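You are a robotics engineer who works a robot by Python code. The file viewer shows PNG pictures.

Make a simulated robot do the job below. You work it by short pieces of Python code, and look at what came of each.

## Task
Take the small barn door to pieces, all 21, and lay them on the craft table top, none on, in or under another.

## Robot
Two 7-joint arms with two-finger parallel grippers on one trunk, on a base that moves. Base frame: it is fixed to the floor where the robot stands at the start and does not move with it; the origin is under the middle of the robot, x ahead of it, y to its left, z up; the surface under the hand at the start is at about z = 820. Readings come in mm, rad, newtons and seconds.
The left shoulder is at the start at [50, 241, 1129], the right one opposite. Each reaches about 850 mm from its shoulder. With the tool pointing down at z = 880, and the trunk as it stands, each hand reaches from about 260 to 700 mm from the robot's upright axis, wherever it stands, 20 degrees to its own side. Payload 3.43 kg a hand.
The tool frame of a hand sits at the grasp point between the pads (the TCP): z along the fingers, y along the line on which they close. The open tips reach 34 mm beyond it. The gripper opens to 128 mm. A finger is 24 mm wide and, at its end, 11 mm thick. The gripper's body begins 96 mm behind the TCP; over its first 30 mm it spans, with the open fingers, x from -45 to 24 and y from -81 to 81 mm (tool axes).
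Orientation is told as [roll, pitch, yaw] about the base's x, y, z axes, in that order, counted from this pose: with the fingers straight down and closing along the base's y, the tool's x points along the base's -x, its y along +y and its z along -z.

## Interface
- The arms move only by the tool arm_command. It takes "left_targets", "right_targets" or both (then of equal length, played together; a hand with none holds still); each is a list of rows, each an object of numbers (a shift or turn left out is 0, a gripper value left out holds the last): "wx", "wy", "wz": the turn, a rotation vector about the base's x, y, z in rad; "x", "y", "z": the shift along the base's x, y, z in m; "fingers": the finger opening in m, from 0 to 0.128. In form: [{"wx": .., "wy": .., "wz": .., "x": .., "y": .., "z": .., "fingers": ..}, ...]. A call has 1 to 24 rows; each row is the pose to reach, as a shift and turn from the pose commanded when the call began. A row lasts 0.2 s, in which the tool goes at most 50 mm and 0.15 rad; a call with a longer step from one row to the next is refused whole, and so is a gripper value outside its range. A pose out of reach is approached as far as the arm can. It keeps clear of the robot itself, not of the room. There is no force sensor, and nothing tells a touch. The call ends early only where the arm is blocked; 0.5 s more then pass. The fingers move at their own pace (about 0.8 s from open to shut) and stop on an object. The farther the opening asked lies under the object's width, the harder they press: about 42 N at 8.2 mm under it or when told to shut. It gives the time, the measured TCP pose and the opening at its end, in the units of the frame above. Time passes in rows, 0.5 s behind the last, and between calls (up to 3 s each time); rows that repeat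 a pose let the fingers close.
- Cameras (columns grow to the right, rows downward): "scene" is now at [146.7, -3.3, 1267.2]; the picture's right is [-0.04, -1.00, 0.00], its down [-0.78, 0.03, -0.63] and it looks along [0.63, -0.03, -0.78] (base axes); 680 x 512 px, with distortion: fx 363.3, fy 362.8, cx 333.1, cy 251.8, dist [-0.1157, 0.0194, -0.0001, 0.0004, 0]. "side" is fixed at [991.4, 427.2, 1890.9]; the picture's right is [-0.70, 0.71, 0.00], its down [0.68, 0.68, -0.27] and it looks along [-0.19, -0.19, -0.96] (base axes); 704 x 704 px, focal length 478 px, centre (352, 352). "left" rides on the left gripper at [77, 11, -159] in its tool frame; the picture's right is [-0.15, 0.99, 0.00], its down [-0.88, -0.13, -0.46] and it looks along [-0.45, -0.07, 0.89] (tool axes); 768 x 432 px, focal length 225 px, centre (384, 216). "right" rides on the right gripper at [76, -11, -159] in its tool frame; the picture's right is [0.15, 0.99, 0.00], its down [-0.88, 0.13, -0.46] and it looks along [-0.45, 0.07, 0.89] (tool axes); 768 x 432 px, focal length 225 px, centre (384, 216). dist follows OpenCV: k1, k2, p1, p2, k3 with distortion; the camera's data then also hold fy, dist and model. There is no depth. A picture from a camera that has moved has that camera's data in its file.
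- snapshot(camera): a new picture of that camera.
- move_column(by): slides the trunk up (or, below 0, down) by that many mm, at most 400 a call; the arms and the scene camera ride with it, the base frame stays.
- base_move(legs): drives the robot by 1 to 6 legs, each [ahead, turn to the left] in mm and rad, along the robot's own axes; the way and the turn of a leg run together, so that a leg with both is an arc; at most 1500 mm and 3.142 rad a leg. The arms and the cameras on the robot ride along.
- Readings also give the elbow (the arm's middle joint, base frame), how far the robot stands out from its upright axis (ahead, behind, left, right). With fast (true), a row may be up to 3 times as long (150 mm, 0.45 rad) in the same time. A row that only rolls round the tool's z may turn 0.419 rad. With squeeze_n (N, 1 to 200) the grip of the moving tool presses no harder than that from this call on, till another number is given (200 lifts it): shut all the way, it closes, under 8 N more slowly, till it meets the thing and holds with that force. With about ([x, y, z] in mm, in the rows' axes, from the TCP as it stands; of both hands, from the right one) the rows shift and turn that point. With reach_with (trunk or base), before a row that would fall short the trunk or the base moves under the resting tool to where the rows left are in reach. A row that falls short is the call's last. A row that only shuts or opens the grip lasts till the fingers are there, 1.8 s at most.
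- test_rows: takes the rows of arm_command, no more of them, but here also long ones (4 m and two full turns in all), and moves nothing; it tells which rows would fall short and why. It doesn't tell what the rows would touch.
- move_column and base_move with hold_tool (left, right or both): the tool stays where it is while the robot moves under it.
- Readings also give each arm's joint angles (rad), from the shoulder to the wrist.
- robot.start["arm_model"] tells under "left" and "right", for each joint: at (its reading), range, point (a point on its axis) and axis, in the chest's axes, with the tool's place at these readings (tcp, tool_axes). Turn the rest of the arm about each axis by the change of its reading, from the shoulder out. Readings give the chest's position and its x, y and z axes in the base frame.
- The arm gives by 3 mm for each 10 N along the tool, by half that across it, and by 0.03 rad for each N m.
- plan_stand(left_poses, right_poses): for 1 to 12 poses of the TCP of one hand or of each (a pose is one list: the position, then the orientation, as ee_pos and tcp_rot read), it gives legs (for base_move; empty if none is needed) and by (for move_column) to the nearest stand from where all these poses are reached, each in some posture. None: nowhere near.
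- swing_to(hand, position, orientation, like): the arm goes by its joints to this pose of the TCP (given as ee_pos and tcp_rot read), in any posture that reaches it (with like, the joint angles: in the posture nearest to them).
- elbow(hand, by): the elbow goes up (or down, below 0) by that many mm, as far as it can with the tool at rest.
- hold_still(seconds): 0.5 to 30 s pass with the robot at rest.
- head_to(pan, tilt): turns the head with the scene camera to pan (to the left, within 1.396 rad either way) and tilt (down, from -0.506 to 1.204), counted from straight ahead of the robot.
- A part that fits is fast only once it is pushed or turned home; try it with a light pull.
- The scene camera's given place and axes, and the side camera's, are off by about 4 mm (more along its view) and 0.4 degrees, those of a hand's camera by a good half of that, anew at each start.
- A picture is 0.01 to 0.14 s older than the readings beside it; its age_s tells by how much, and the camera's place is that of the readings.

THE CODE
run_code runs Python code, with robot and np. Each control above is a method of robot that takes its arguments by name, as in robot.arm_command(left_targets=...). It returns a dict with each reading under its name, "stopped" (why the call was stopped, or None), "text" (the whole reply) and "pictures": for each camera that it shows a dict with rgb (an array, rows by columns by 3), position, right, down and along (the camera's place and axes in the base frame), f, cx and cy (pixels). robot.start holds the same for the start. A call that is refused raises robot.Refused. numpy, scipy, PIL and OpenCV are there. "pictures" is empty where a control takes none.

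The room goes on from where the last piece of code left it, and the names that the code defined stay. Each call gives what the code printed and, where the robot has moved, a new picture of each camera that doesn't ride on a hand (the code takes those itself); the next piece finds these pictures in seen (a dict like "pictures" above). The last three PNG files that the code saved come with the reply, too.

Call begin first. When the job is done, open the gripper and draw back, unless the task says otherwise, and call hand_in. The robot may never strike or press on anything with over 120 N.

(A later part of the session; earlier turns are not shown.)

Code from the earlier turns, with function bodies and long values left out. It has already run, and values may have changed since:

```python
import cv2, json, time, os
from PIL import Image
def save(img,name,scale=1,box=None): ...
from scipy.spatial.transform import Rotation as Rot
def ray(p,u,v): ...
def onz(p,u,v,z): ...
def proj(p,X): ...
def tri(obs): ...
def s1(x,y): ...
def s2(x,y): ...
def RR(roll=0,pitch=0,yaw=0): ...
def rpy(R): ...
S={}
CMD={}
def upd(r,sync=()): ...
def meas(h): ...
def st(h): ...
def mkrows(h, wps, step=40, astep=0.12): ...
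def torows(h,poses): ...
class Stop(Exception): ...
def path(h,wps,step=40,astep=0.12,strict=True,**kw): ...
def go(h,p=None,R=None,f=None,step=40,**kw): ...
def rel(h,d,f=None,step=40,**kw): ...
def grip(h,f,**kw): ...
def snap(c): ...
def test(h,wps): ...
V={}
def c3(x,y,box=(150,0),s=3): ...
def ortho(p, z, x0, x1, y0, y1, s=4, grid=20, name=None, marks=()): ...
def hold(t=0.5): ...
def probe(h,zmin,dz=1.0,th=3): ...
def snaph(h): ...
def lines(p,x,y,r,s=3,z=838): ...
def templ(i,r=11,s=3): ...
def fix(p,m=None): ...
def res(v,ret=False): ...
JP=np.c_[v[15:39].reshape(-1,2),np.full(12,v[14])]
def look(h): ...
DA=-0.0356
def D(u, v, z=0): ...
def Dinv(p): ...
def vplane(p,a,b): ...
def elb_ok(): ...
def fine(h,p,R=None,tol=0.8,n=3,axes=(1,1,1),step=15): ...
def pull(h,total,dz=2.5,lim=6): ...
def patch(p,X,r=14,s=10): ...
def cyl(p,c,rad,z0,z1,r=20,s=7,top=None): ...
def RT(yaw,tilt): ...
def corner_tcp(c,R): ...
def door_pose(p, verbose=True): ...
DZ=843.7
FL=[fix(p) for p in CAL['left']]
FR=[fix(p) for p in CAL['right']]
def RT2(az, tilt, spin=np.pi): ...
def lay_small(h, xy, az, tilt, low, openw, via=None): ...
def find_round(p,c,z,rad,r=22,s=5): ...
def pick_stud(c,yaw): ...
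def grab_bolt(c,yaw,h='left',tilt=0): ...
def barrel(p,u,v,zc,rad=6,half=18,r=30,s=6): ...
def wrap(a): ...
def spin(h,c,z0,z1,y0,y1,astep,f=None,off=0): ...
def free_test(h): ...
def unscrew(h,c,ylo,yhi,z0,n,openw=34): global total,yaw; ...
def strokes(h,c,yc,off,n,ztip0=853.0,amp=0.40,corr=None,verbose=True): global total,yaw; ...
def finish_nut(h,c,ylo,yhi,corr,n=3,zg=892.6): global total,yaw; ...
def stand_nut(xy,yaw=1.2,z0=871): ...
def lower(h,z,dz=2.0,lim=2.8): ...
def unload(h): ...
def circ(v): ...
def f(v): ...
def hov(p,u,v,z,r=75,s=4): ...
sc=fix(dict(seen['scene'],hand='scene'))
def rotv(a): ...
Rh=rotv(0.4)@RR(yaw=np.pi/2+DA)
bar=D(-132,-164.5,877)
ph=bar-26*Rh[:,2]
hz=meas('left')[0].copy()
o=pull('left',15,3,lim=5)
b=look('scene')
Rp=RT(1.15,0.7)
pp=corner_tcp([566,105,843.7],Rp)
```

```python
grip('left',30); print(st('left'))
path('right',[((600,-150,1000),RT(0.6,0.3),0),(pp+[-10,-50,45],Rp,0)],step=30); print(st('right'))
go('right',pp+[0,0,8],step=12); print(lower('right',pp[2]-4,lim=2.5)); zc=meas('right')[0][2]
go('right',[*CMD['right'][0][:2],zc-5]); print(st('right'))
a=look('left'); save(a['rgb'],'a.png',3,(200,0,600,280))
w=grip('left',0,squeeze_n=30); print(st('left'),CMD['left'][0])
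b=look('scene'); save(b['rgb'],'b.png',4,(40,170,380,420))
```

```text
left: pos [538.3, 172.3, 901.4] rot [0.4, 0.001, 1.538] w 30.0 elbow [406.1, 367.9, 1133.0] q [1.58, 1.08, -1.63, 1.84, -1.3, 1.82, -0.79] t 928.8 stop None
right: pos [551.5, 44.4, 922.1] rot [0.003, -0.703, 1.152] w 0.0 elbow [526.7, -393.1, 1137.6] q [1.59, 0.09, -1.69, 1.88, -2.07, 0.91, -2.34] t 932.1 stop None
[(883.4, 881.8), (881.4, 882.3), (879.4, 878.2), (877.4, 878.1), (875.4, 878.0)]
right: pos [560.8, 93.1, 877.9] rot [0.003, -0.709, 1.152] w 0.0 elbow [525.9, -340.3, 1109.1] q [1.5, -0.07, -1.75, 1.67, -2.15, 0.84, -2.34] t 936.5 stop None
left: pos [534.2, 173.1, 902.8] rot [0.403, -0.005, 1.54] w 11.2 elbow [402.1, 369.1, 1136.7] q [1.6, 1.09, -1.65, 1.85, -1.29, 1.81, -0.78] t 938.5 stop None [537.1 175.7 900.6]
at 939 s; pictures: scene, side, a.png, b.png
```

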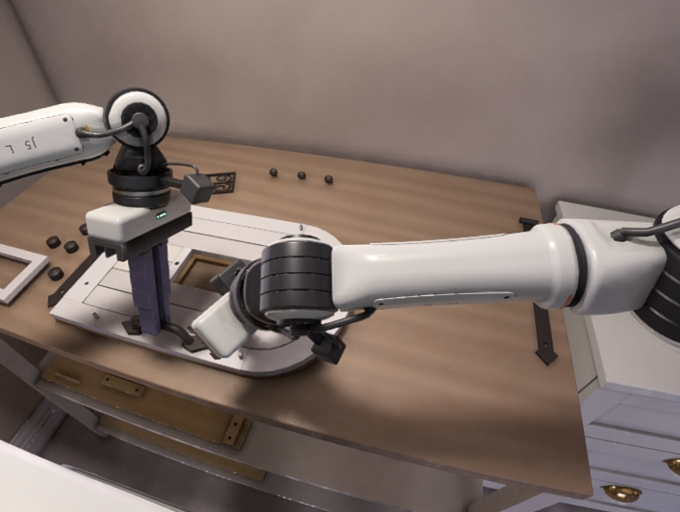

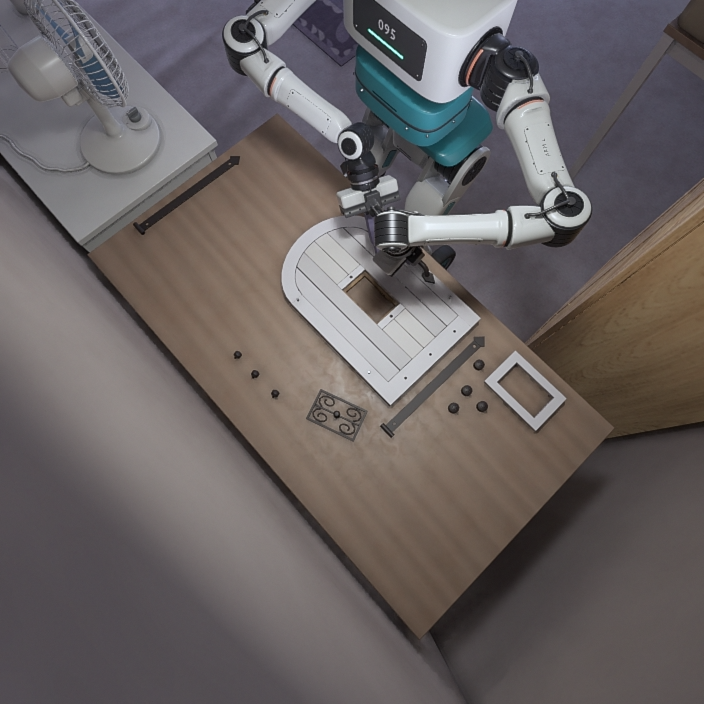

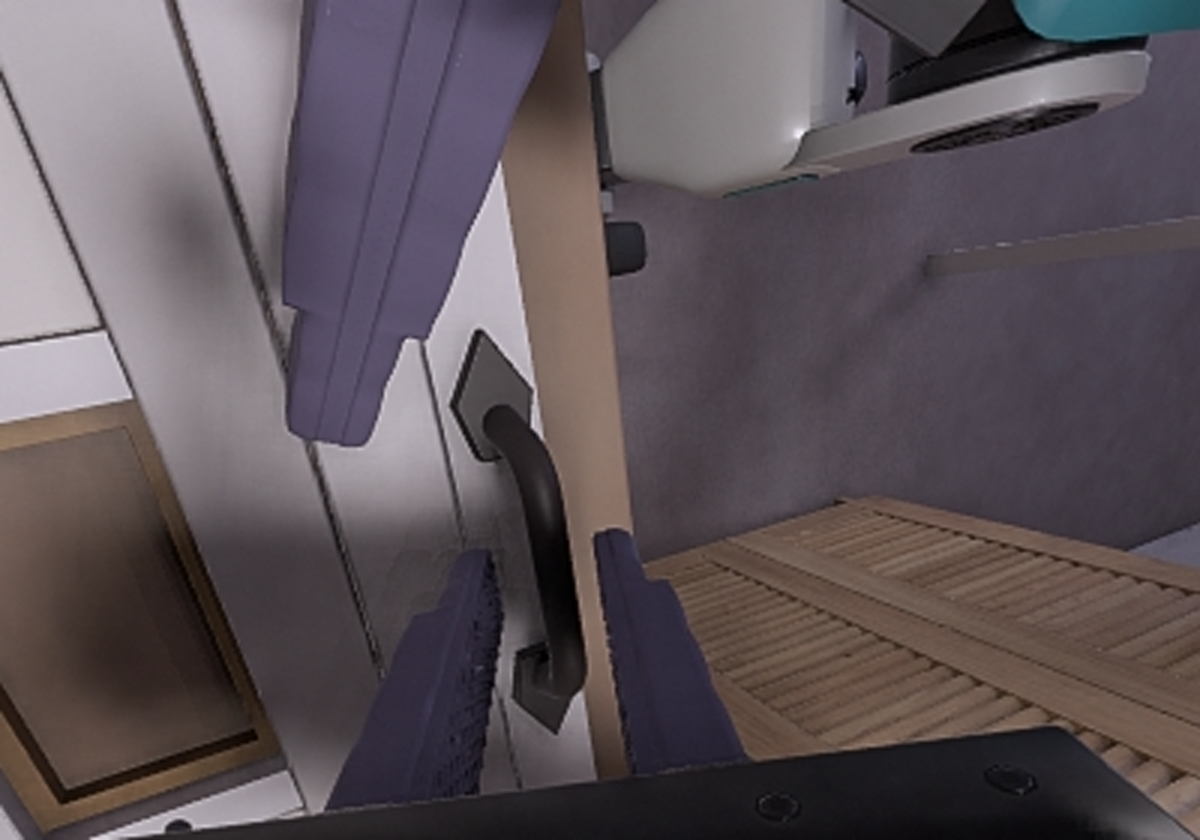

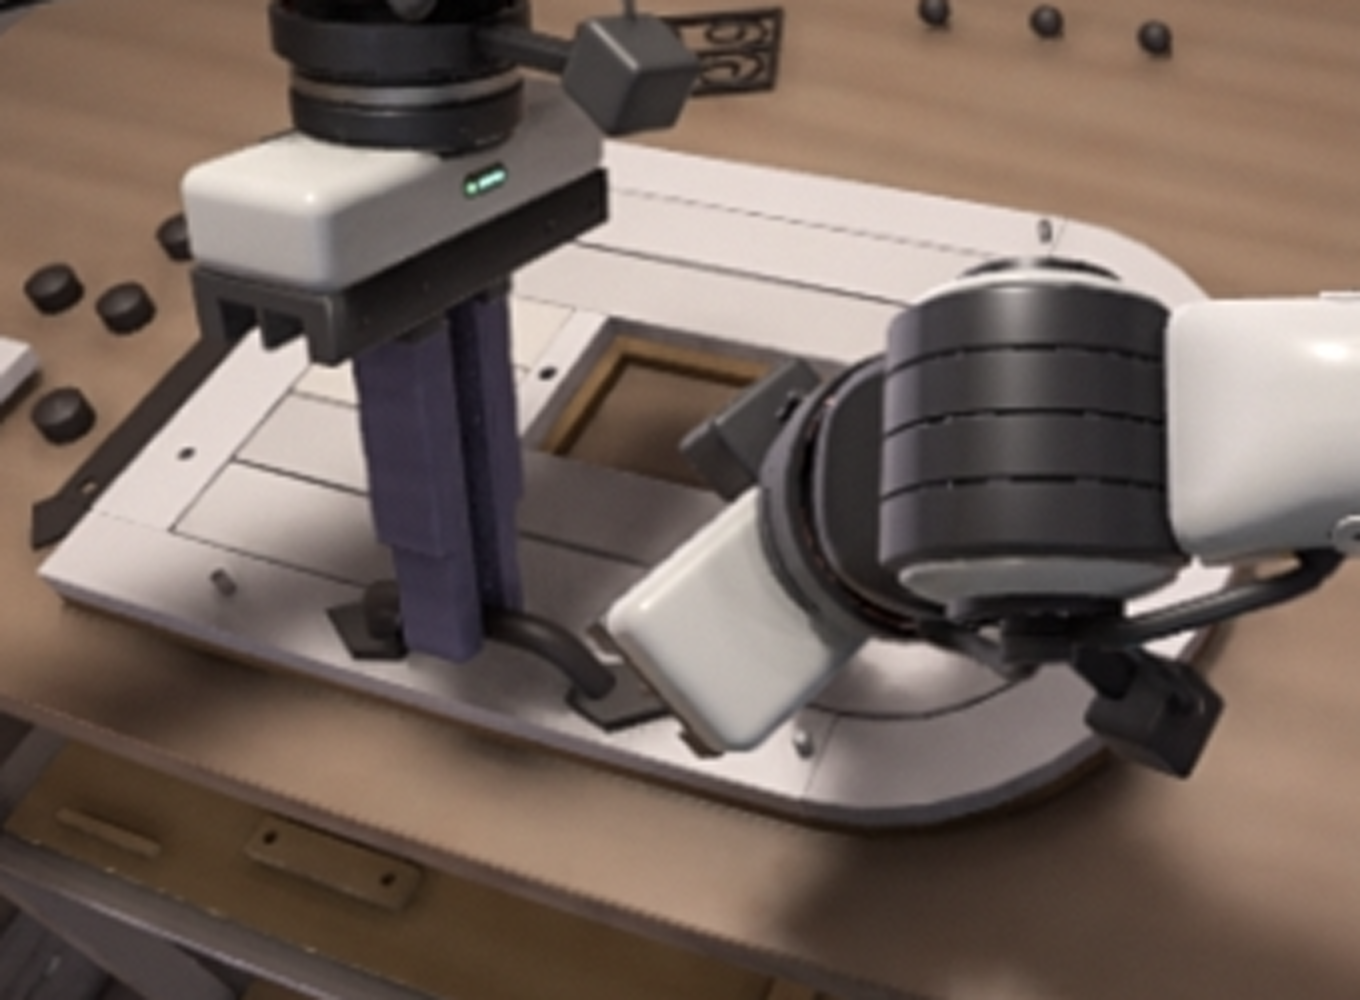

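```python
rel('left',[-4,0.8,1.4]); print(st('left')); z0=meas('left')[0][2]; c0=CMD['left'][0][2]
for i in range(9):
    rel('left',[0,0,2]); dc=CMD['left'][0][2]-c0; dm=meas('left')[0][2]-z0
    print(round(dc,1),round(dm,1),S['left_ee_pos'],S['left_gripper_width'],'right z',S['right_ee_pos'][2])
    if dc-dm>7.5 or S['right_ee_pos'][2]>882: break
a=look('left'); save(a['rgb'],'a.png',3,(200,0,600,280))
b=look('scene'); save(b['rgb'],'b.png',5,(40,250,300,420))
```

```text
left: pos [533.9, 173.2, 903.0] rot [0.393, -0.003, 1.544] w 11.2 elbow [401.8, 370.2, 1137.2] q [1.6, 1.1, -1.65, 1.86, -1.3, 1.8, -0.78] t 939.0 stop None
2.0 0.0 [533.9, 173.2, 903.0] 11.1 right z 877.8
4.0 5.3 [534.7, 174.4, 908.3] 11.1 right z 877.8
6.0 7.5 [534.2, 173.4, 910.5] 11.1 right z 877.8
8.0 8.4 [534.3, 173.3, 911.4] 11.1 right z 877.8
10.0 13.0 [533.0, 173.7, 916.0] 11.1 right z 877.8
12.0 12.9 [533.6, 173.4, 915.9] 11.1 right z 877.8
14.0 14.6 [534.2, 173.8, 917.6] 11.1 right z 877.8
16.0 17.8 [532.4, 173.3, 920.8] 11.1 right z 877.8
18.0 18.4 [532.4, 175.0, 921.4] 11.1 right z 877.8
at 944 s; pictures: scene, side, a.png, b.png
```

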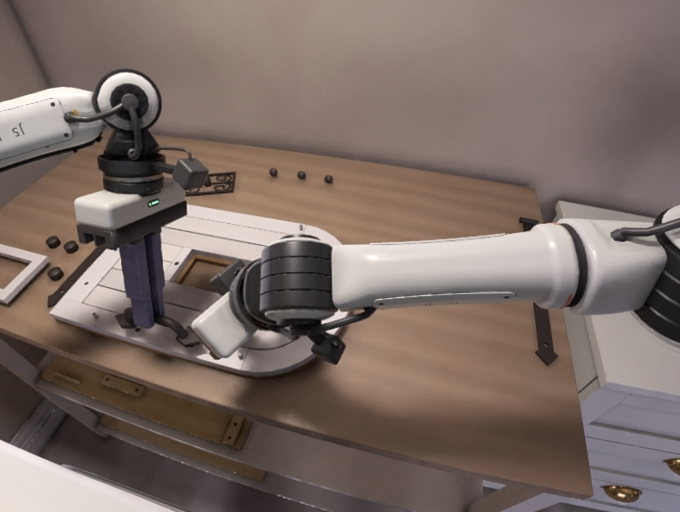

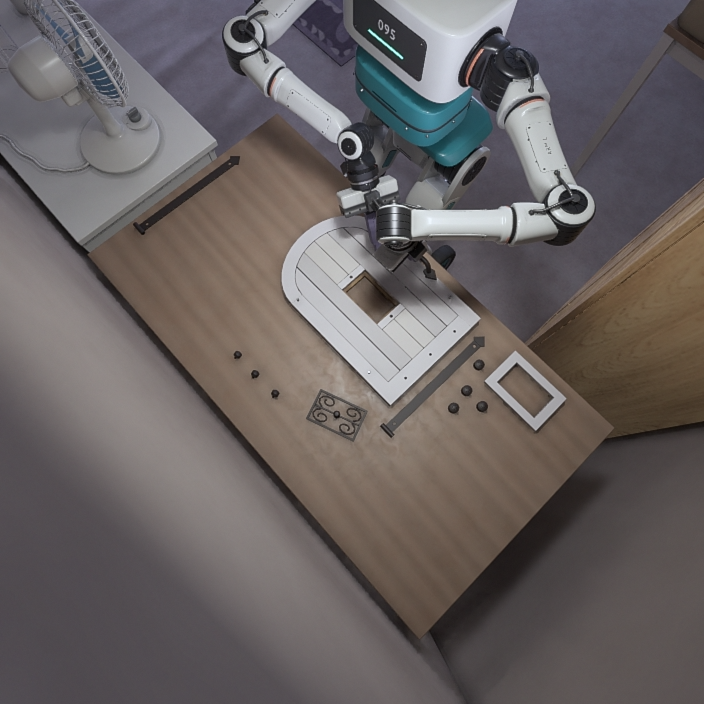

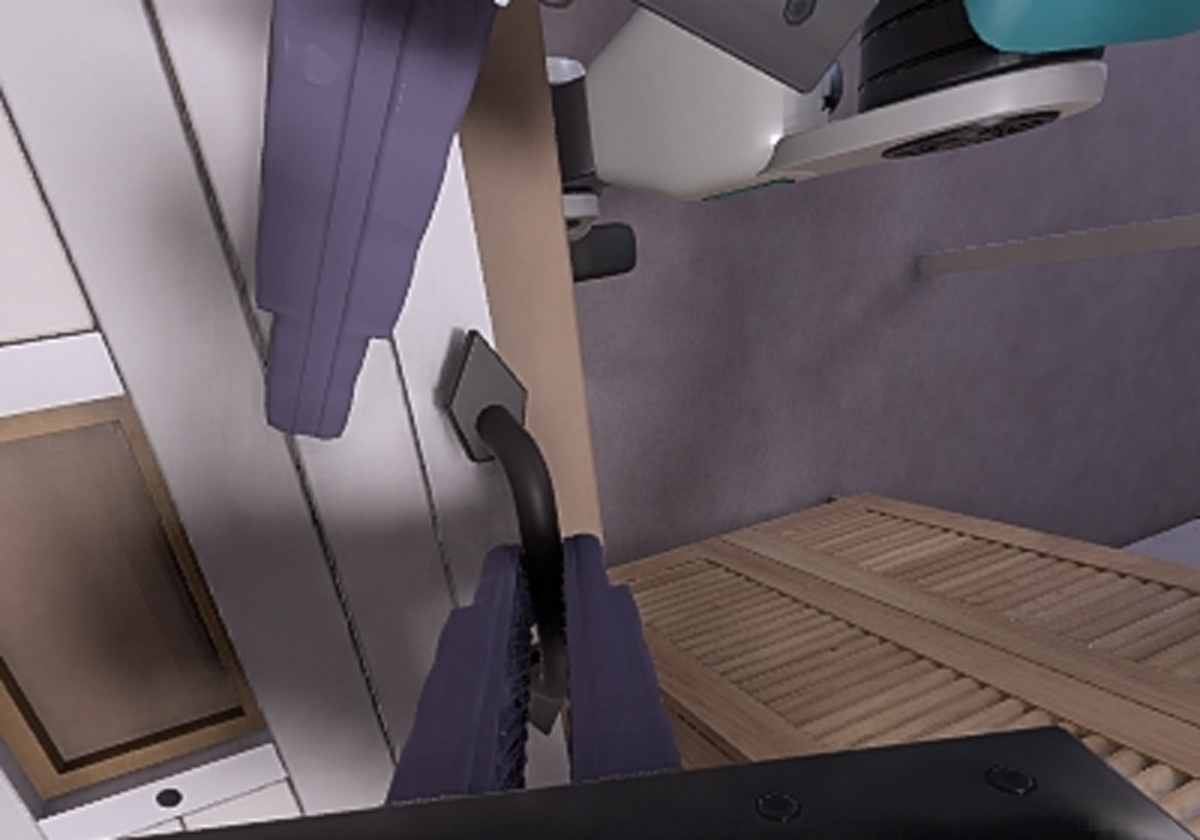

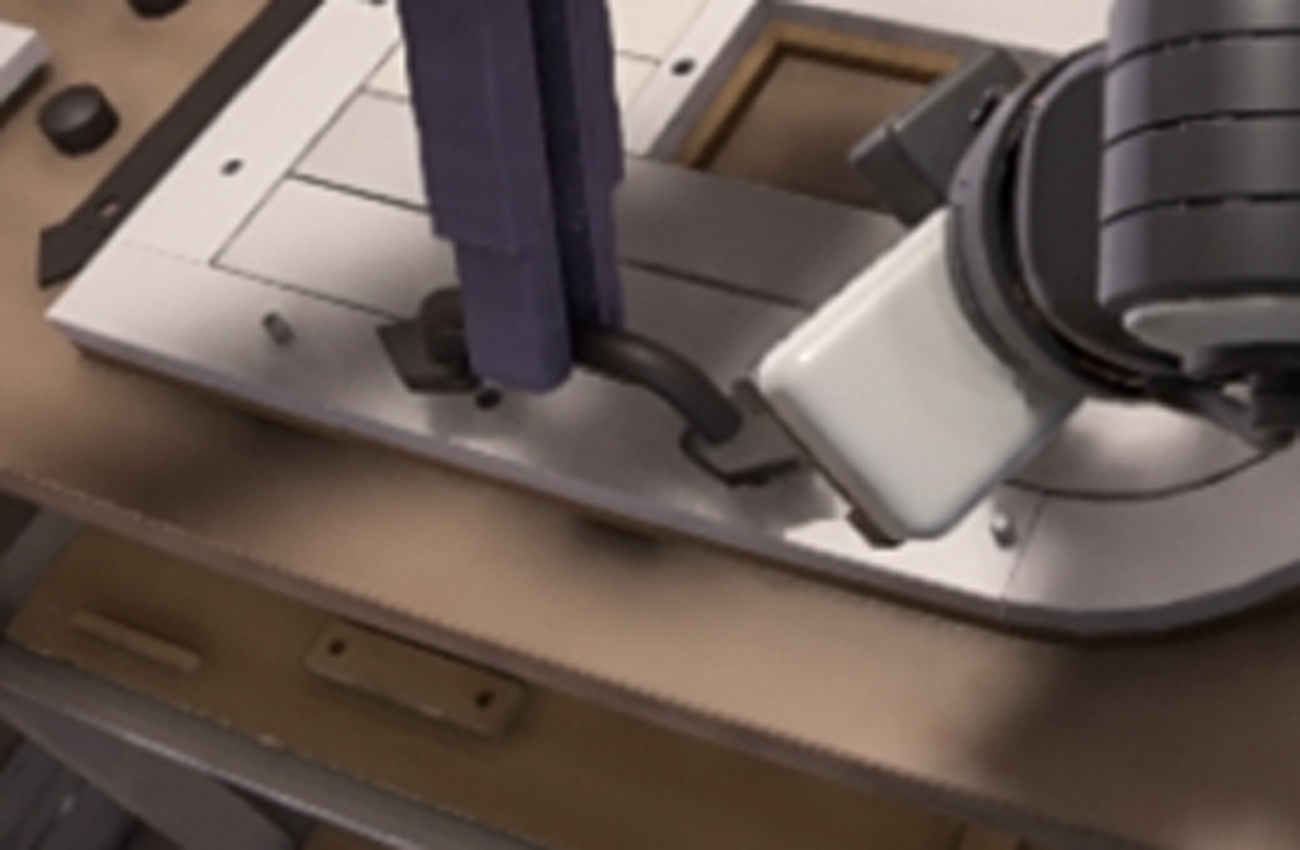

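```python
rel('left',[0,10,35],step=15)
rel('right',[0,0,15],step=10); path('right',[(pp+[-10,-60,55],Rp,None),((600,-180,1000),RT(0.6,0.3),None),((620,-300,1010),RR(),None)],step=35)
Rl=rotv(-0.8)@RR(yaw=np.pi/2+DA); pl=np.array([890,60,843.5])-26*Rl[:,2]
t=test('left',[((680,140,1000),RR(yaw=np.pi/2+DA)),(pl+[0,0,60],Rl),(pl-[0,0,6],Rl)]); print(t,pl); assert 'short' not in t
path('left',[((680,140,1000),RR(yaw=np.pi/2+DA),None),(pl+[0,0,60],Rl,None)],step=25); go('left',pl+[0,0,16],step=15); print(st('left'))
a=look('left'); save(a['rgb'],'a.png',3,(200,20,600,280))
b=look('scene'); save(b['rgb'],'b.png',5,(180,110,440,280))
```

```text
every row is in reach [871.4  60.7 861.6]
left: pos [873.3, 58.3, 878.7] rot [-0.802, 0.002, 1.536] w 11.1 elbow [494.0, 275.3, 1091.5] q [1.42, 0.66, -1.64, 1.47, -2.39, 0.92, -0.45] t 954.0 stop None
at 954 s; pictures: scene, side, a.png, b.png
```

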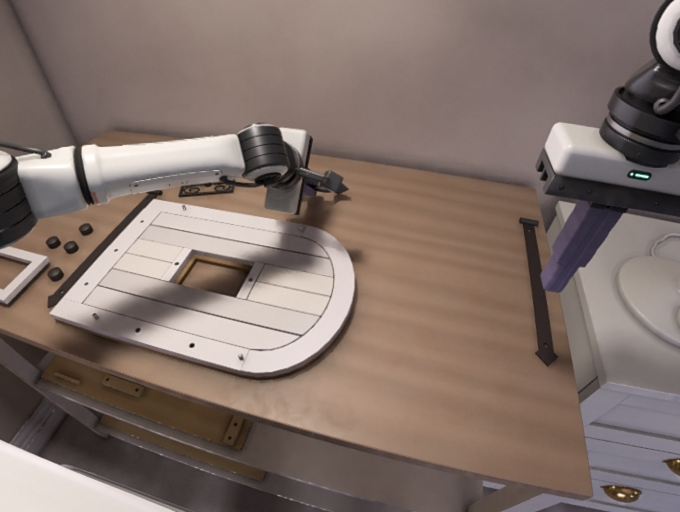

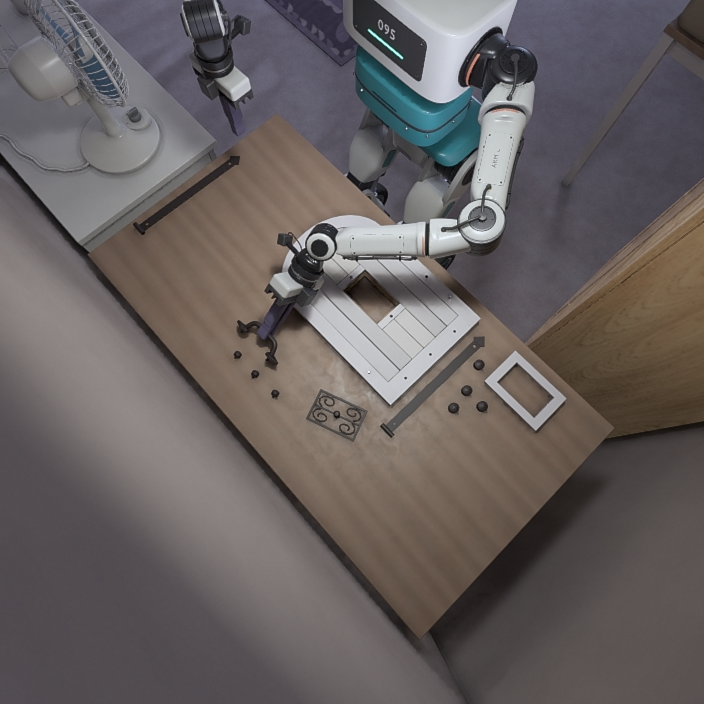

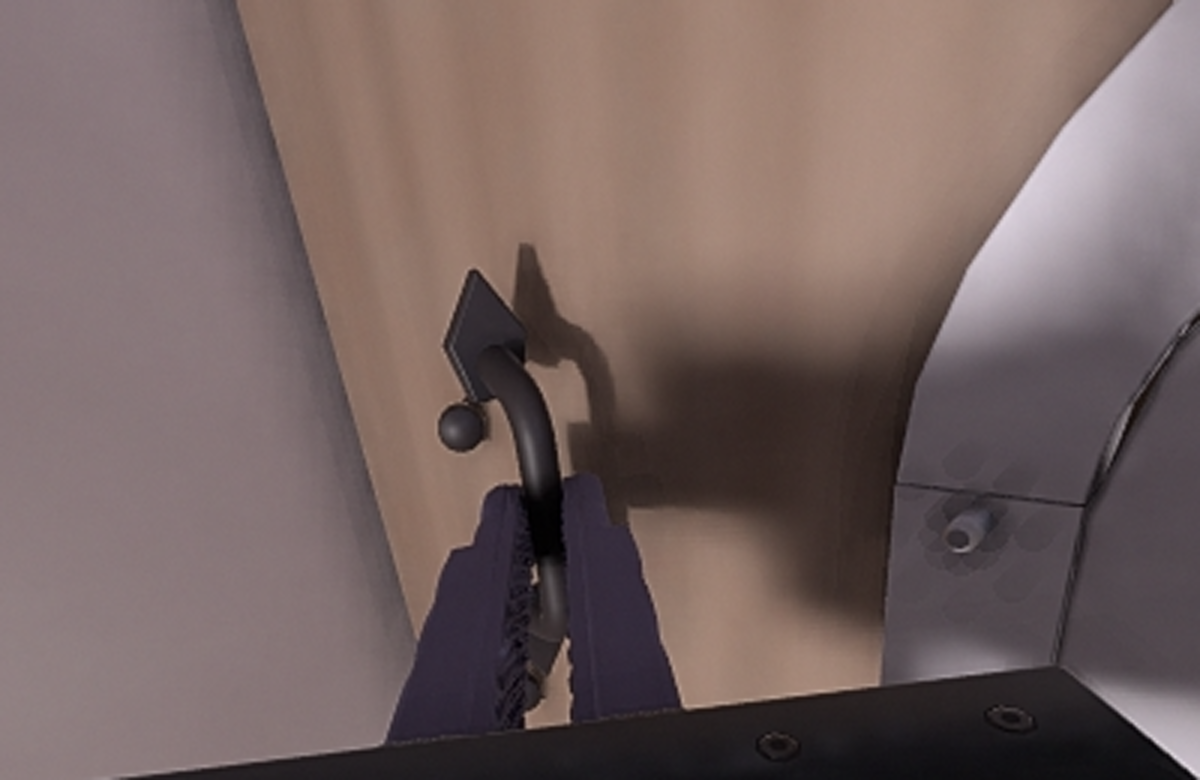

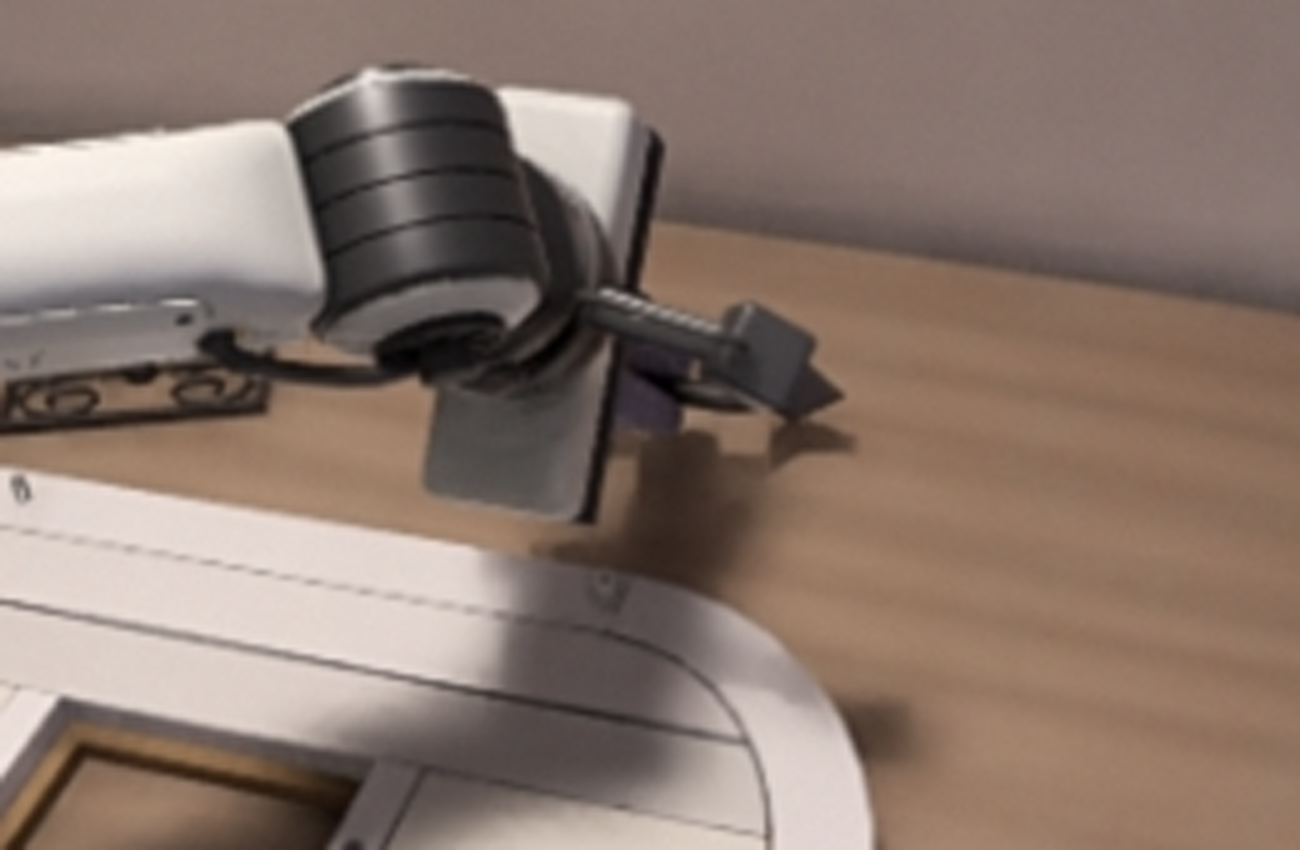

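```python
print(lower('left',860.5,dz=2.5)); print(st('left'))
grip('left',22); rel('left',[-22,0,4],step=6); rel('left',[-30,0,50],step=20)
a=look('left'); save(a['rgb'],'a.png',3,(200,20,600,280))
go('left',[700,170,960],RR(yaw=0),128); hold()
a=look('left'); V['d1']=a; ortho(a,DZ,490,830,-90,400,3,name='c.png',marks=[tuple(j[:2]) for j in JP]);
```

```text
[(875.1, 875.9), (872.6, 874.1), (870.1, 872.3), (867.6, 870.0), (865.1, 867.1), (862.6, 863.6), (860.1, 863.9), (857.6, 863.5)]
left: pos [871.3, 58.4, 863.5] rot [-0.808, 0.003, 1.539] w 11.1 elbow [492.7, 272.9, 1085.4] q [1.39, 0.65, -1.64, 1.45, -2.43, 0.9, -0.42] t 957.8 stop None
at 965 s; pictures: scene, side, a.png, c.png
```

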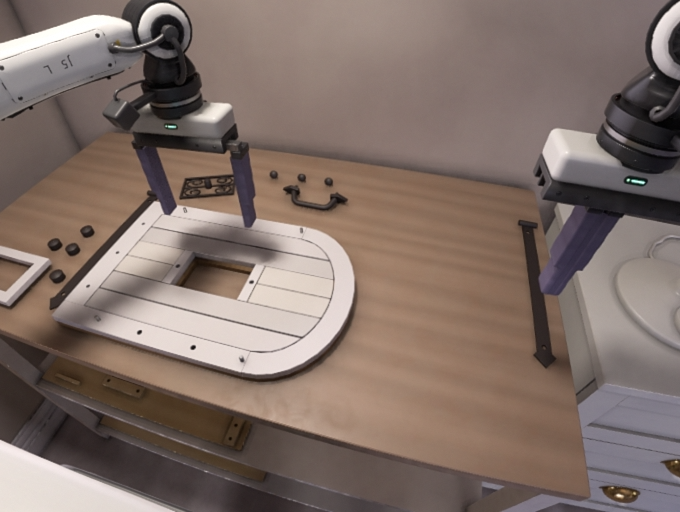

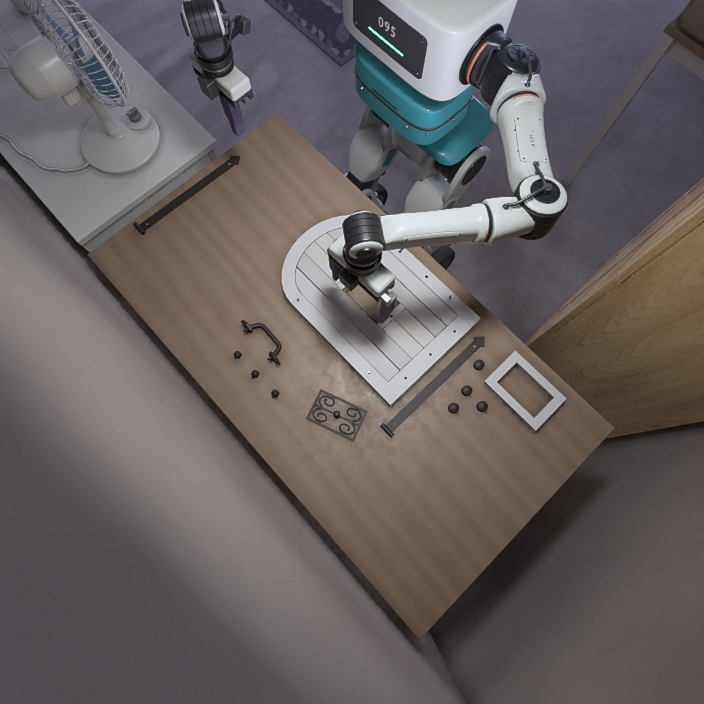

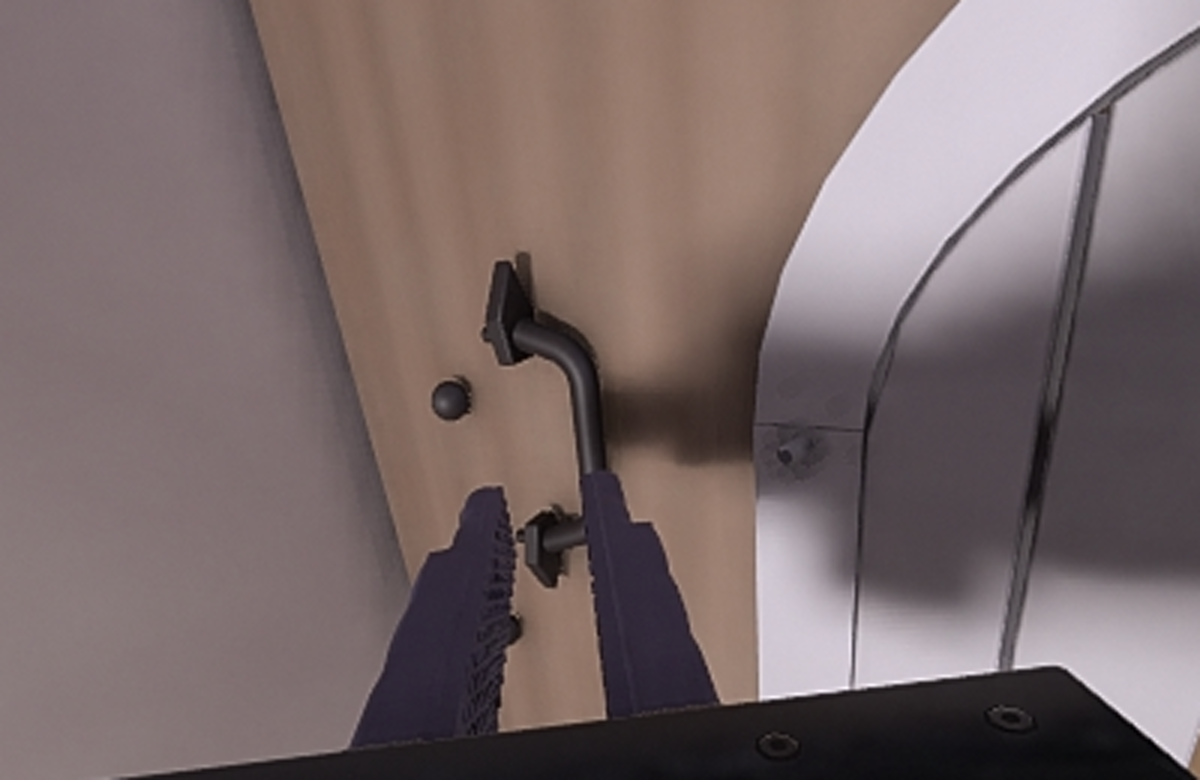

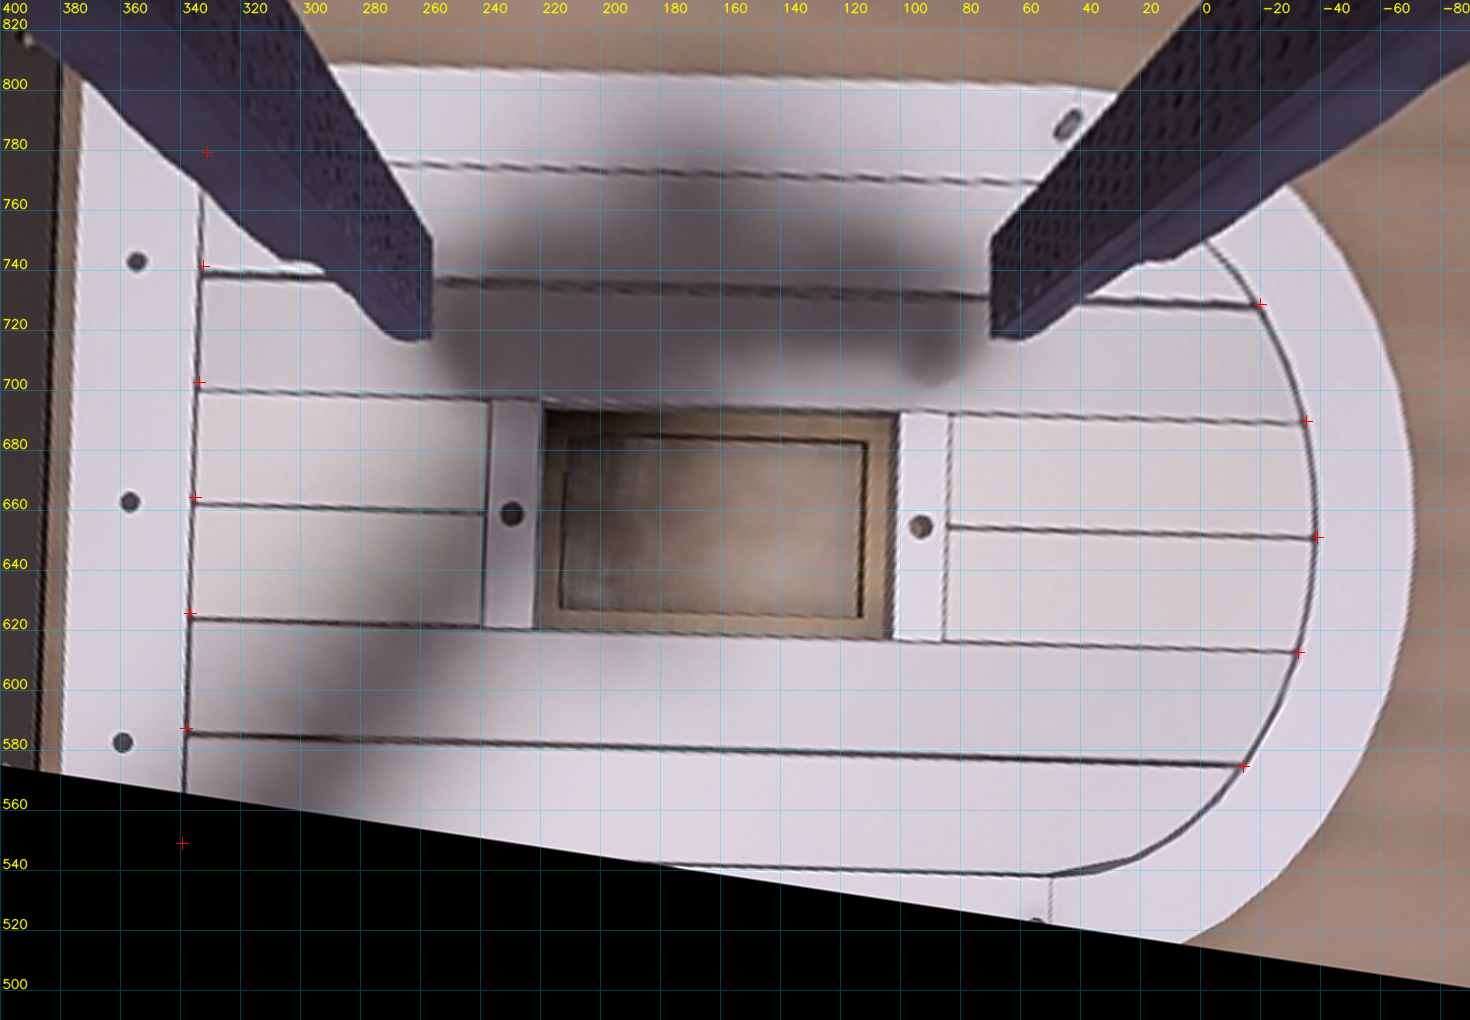

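```python
DO=np.array([662.1,335.8]); DA=-0.031
HOLES=[(0,21,3.2),(80,21,3.2),(-80,21,3.2),(0,-106.3,4.1),(0,-242.7,4.1),(-131,-119.5,3.5),(-131,-209.5,3.5)]
def locate(p,update=True,r=12,th=0.75):
    global DO,DA
    A=[];Bq=[]
    for u,v_,rad in HOLES:
        c=D(u,v_,DZ); uv=proj(p,c)[0]
        if not(10<uv[0]<p['rgb'].shape[1]-10 and 10<uv[1]<p['rgb'].shape[0]-10): continue
        q,mx=find_round(p,c,DZ,rad,r=r+7)
        if mx>th: A.append((u,v_)); Bq.append(q)
    A=np.array(A,float);Bq=np.array(Bq)
    if len(A)<2: print('too few',len(A)); return None
    a=A-A.mean(0);b=Bq-Bq.mean(0); ang=np.arctan2((a[:,0]*b[:,1]-a[:,1]*b[:,0]).sum(),(a*b).sum())
    Rm=np.array([[np.cos(ang),-np.sin(ang)],[np.sin(ang),np.cos(ang)]]); o=Bq.mean(0)-Rm@A.mean(0)
    rs=(Bq-o)@Rm-A; print('door',o,'ang %.4f'%ang,'n',len(A),'res',np.abs(rs).max().round(2))
    if update and np.abs(rs).max()<1.5: DO,DA=o,ang
    return A,rs
def dortho(p,z,u0,u1,v0,v1,s=5,grid=10,name=None):
    us=u1-(np.arange(int((u1-u0)*s))+.5)/s; vs=v1-(np.arange(int((v1-v0)*s))+.5)/s
    U,W=np.meshgrid(us,vs,indexing='ij'); c,sn=np.cos(DA),np.sin(DA)
    uv=proj(p,np.stack([(DO[0]+c*U-sn*W).ravel(),(DO[1]+sn*U+c*W).ravel(),np.full(U.size,z)],1)).reshape(*U.shape,2).astype(np.float32)
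    im=np.ascontiguousarray(cv2.remap(p['rgb'],uv[...,0],uv[...,1],cv2.INTER_CUBIC))
    if grid:
        ov=im.copy()
        for x in range(int(np.ceil(u0/grid))*grid,int(u1)+1,grid): r=int(round((u1-x)*s)); cv2.line(ov,(0,r),(im.shape[1],r),(0,200,255),1)
        for y in range(int(np.ceil(v0/grid/2))*grid*2,int(v1)+1,grid*2): r=int(round((v1-y)*s)); cv2.line(ov,(r,0),(r,im.shape[0]),(0,200,255),1)
        im=cv2.addWeighted(im,0.75,ov,0.25,0)
        for x in range(int(np.ceil(u0/grid))*grid,int(u1)+1,grid): cv2.putText(im,str(x),(2,int((u1-x)*s)-2),0,0.42,(255,255,0),1,cv2.LINE_AA)
        for y in range(int(np.ceil(v0/grid/2))*grid*2,int(v1)+1,grid*2): cv2.putText(im,str(y),(int((v1-y)*s)+2,12),0,0.42,(255,255,0),1,cv2.LINE_AA)
    if name: Image.fromarray(im).save(name)
    return im
print(locate(V['d1']))
go('left',D(-92,-120,915),RR(yaw=np.pi/2+DA),128); hold(); print(st('left'))
a=look('left'); print(locate(a,update=False)); dortho(a,DZ,-160,50,-300,-80,5,name='a.png')
g=cv2.cvtColor(dortho(a,DZ,-160,20,-275,-255,10,grid=0),cv2.COLOR_RGB2GRAY).mean(1); us=20-(np.arange(len(g))+.5)/10
for u in(0,-38.4,-77,-115.3):
    m=np.abs(us-u)<4; bg=np.median(g[m][[0,1,2,-1,-2,-3]]); d=(bg-g[m])/bg; print(u,'centre %.1f'%(us[m][d.argmax()]),'dark width %.2f'%(d.sum()/10))
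```

```text
door [661.8 335.6] ang -0.0302 n 5 res 0.22
(array([[   0. ,   21. ],
       [  80. ,   21. ],
       [ -80. ,   21. ],
       [   0. , -106.3],
       [   0. , -242.7]]), array([[ 0.2,  0.1],
       [ 0.2,  0.2],
       [-0.2, -0.1],
       [-0.1, -0.1],
       [-0. , -0.1]]))
left: pos [566.7, 216.4, 916.5] rot [0.0, -0.005, 1.542] w 127.5 elbow [330.8, 404.5, 1150.0] q [1.7, 1.34, -1.68, 2.05, -1.54, 1.57, -0.86] t 968.2 stop None
door [658.8 335.3] ang -0.0293 n 3 res 0.49
(array([[   0. , -242.7],
       [-131. , -119.5],
       [-131. , -209.5]]), array([[ 0.5, -0.1],
       [-0. ,  0.2],
       [-0.5, -0. ]]))
0 centre -2.6 dark width 0.91
-38.4 centre -40.6 dark width 0.85
-77 centre -78.7 dark width 1.57
-115.3 centre -117.3 dark width 0.87
at 968 s; pictures: scene, side, a.png
```

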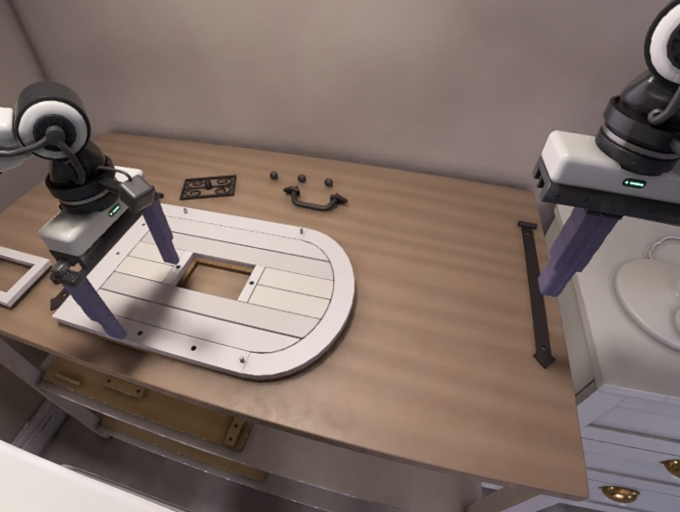

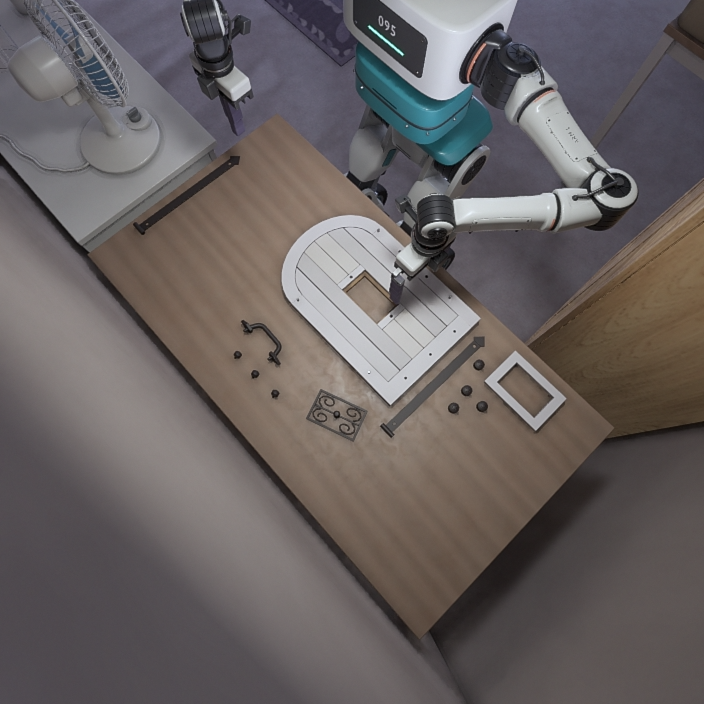

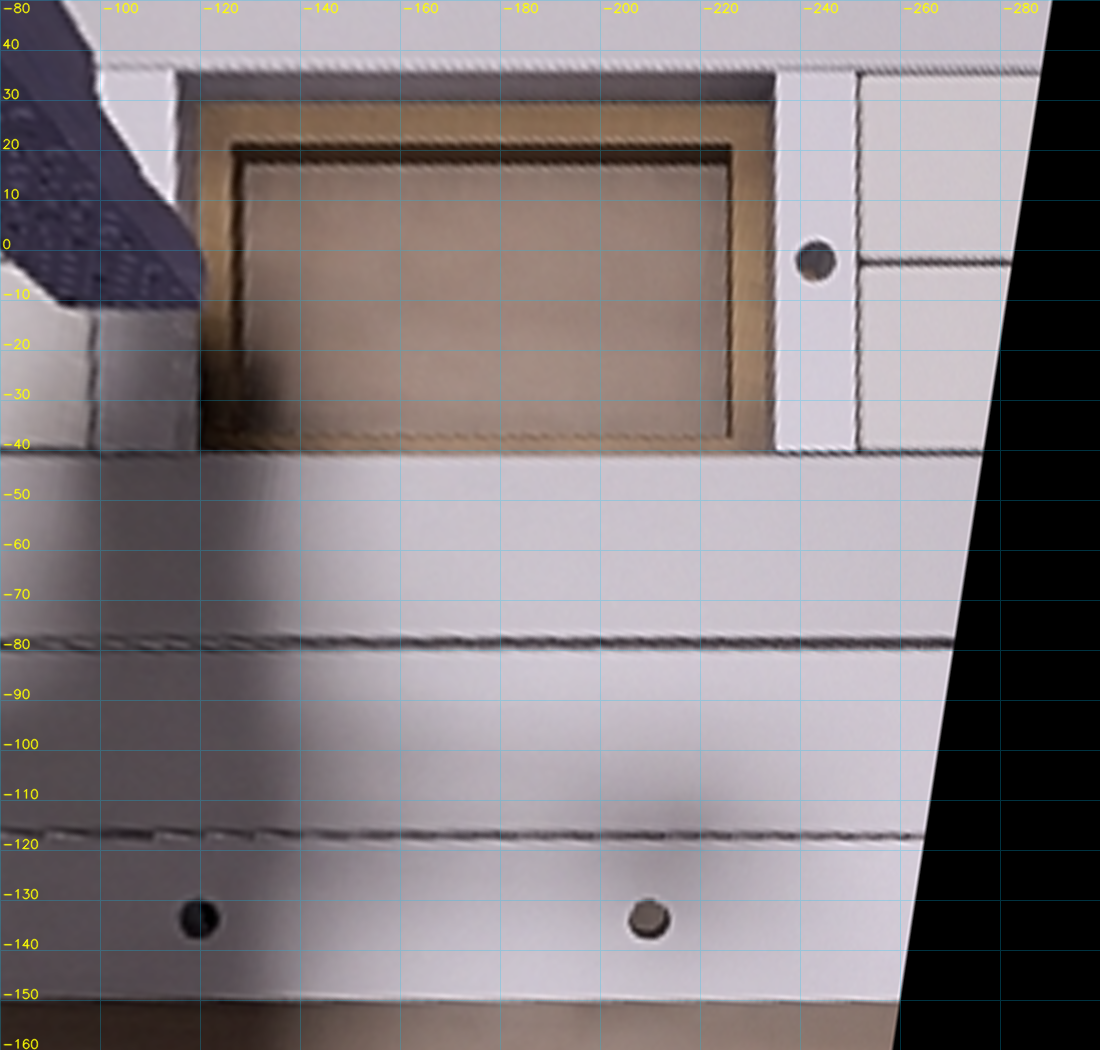

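```python
DO=DO+[-1.2,0]
Rq=RR(yaw=np.pi/2+DA); pc=D(-93,-175)
ps=[(pc+[0,0,863],Rq)]+[(D(-100,-175,880+0*k),rotv(-a_)@Rq) for k,a_ in enumerate((0.2,0.42))]
print(test('left',ps))
go('left',pc+[0,0,900],Rq,122); fine('left',pc+[0,0,884],step=10,axes=(1,1,0)); hold()
a=look('left'); locate(a,update=False); save(a['rgb'],'a.png',4,(220,60,560,280))
rel('left',[0,0,-12],step=6); print(lower('left',859,dz=1.5,lim=2.2)); print(st('left'))
a=look('left'); locate(a,update=False); save(a['rgb'],'b.png',4,(220,60,560,280))
```

```text
every row is in reach
door [660.2 334.5] ang -0.0311 n 4 res 0.72
[(870.5, 873.4), (869.0, 872.6), (867.5, 868.6), (866.0, 867.9), (864.5, 867.1), (863.0, 865.1), (861.5, 863.5), (860.0, 863.4), (858.5, 863.0)]
left: pos [563.2, 161.4, 863.0] rot [-0.008, -0.001, 1.543] w 121.6 elbow [370.0, 389.1, 1145.3] q [1.57, 1.22, -1.73, 2.11, -1.66, 1.43, -0.67] t 977.1 stop None
door [660. 335.] ang -0.0296 n 3 res 0.64
at 977 s; pictures: scene, side, a.png, b.png
```

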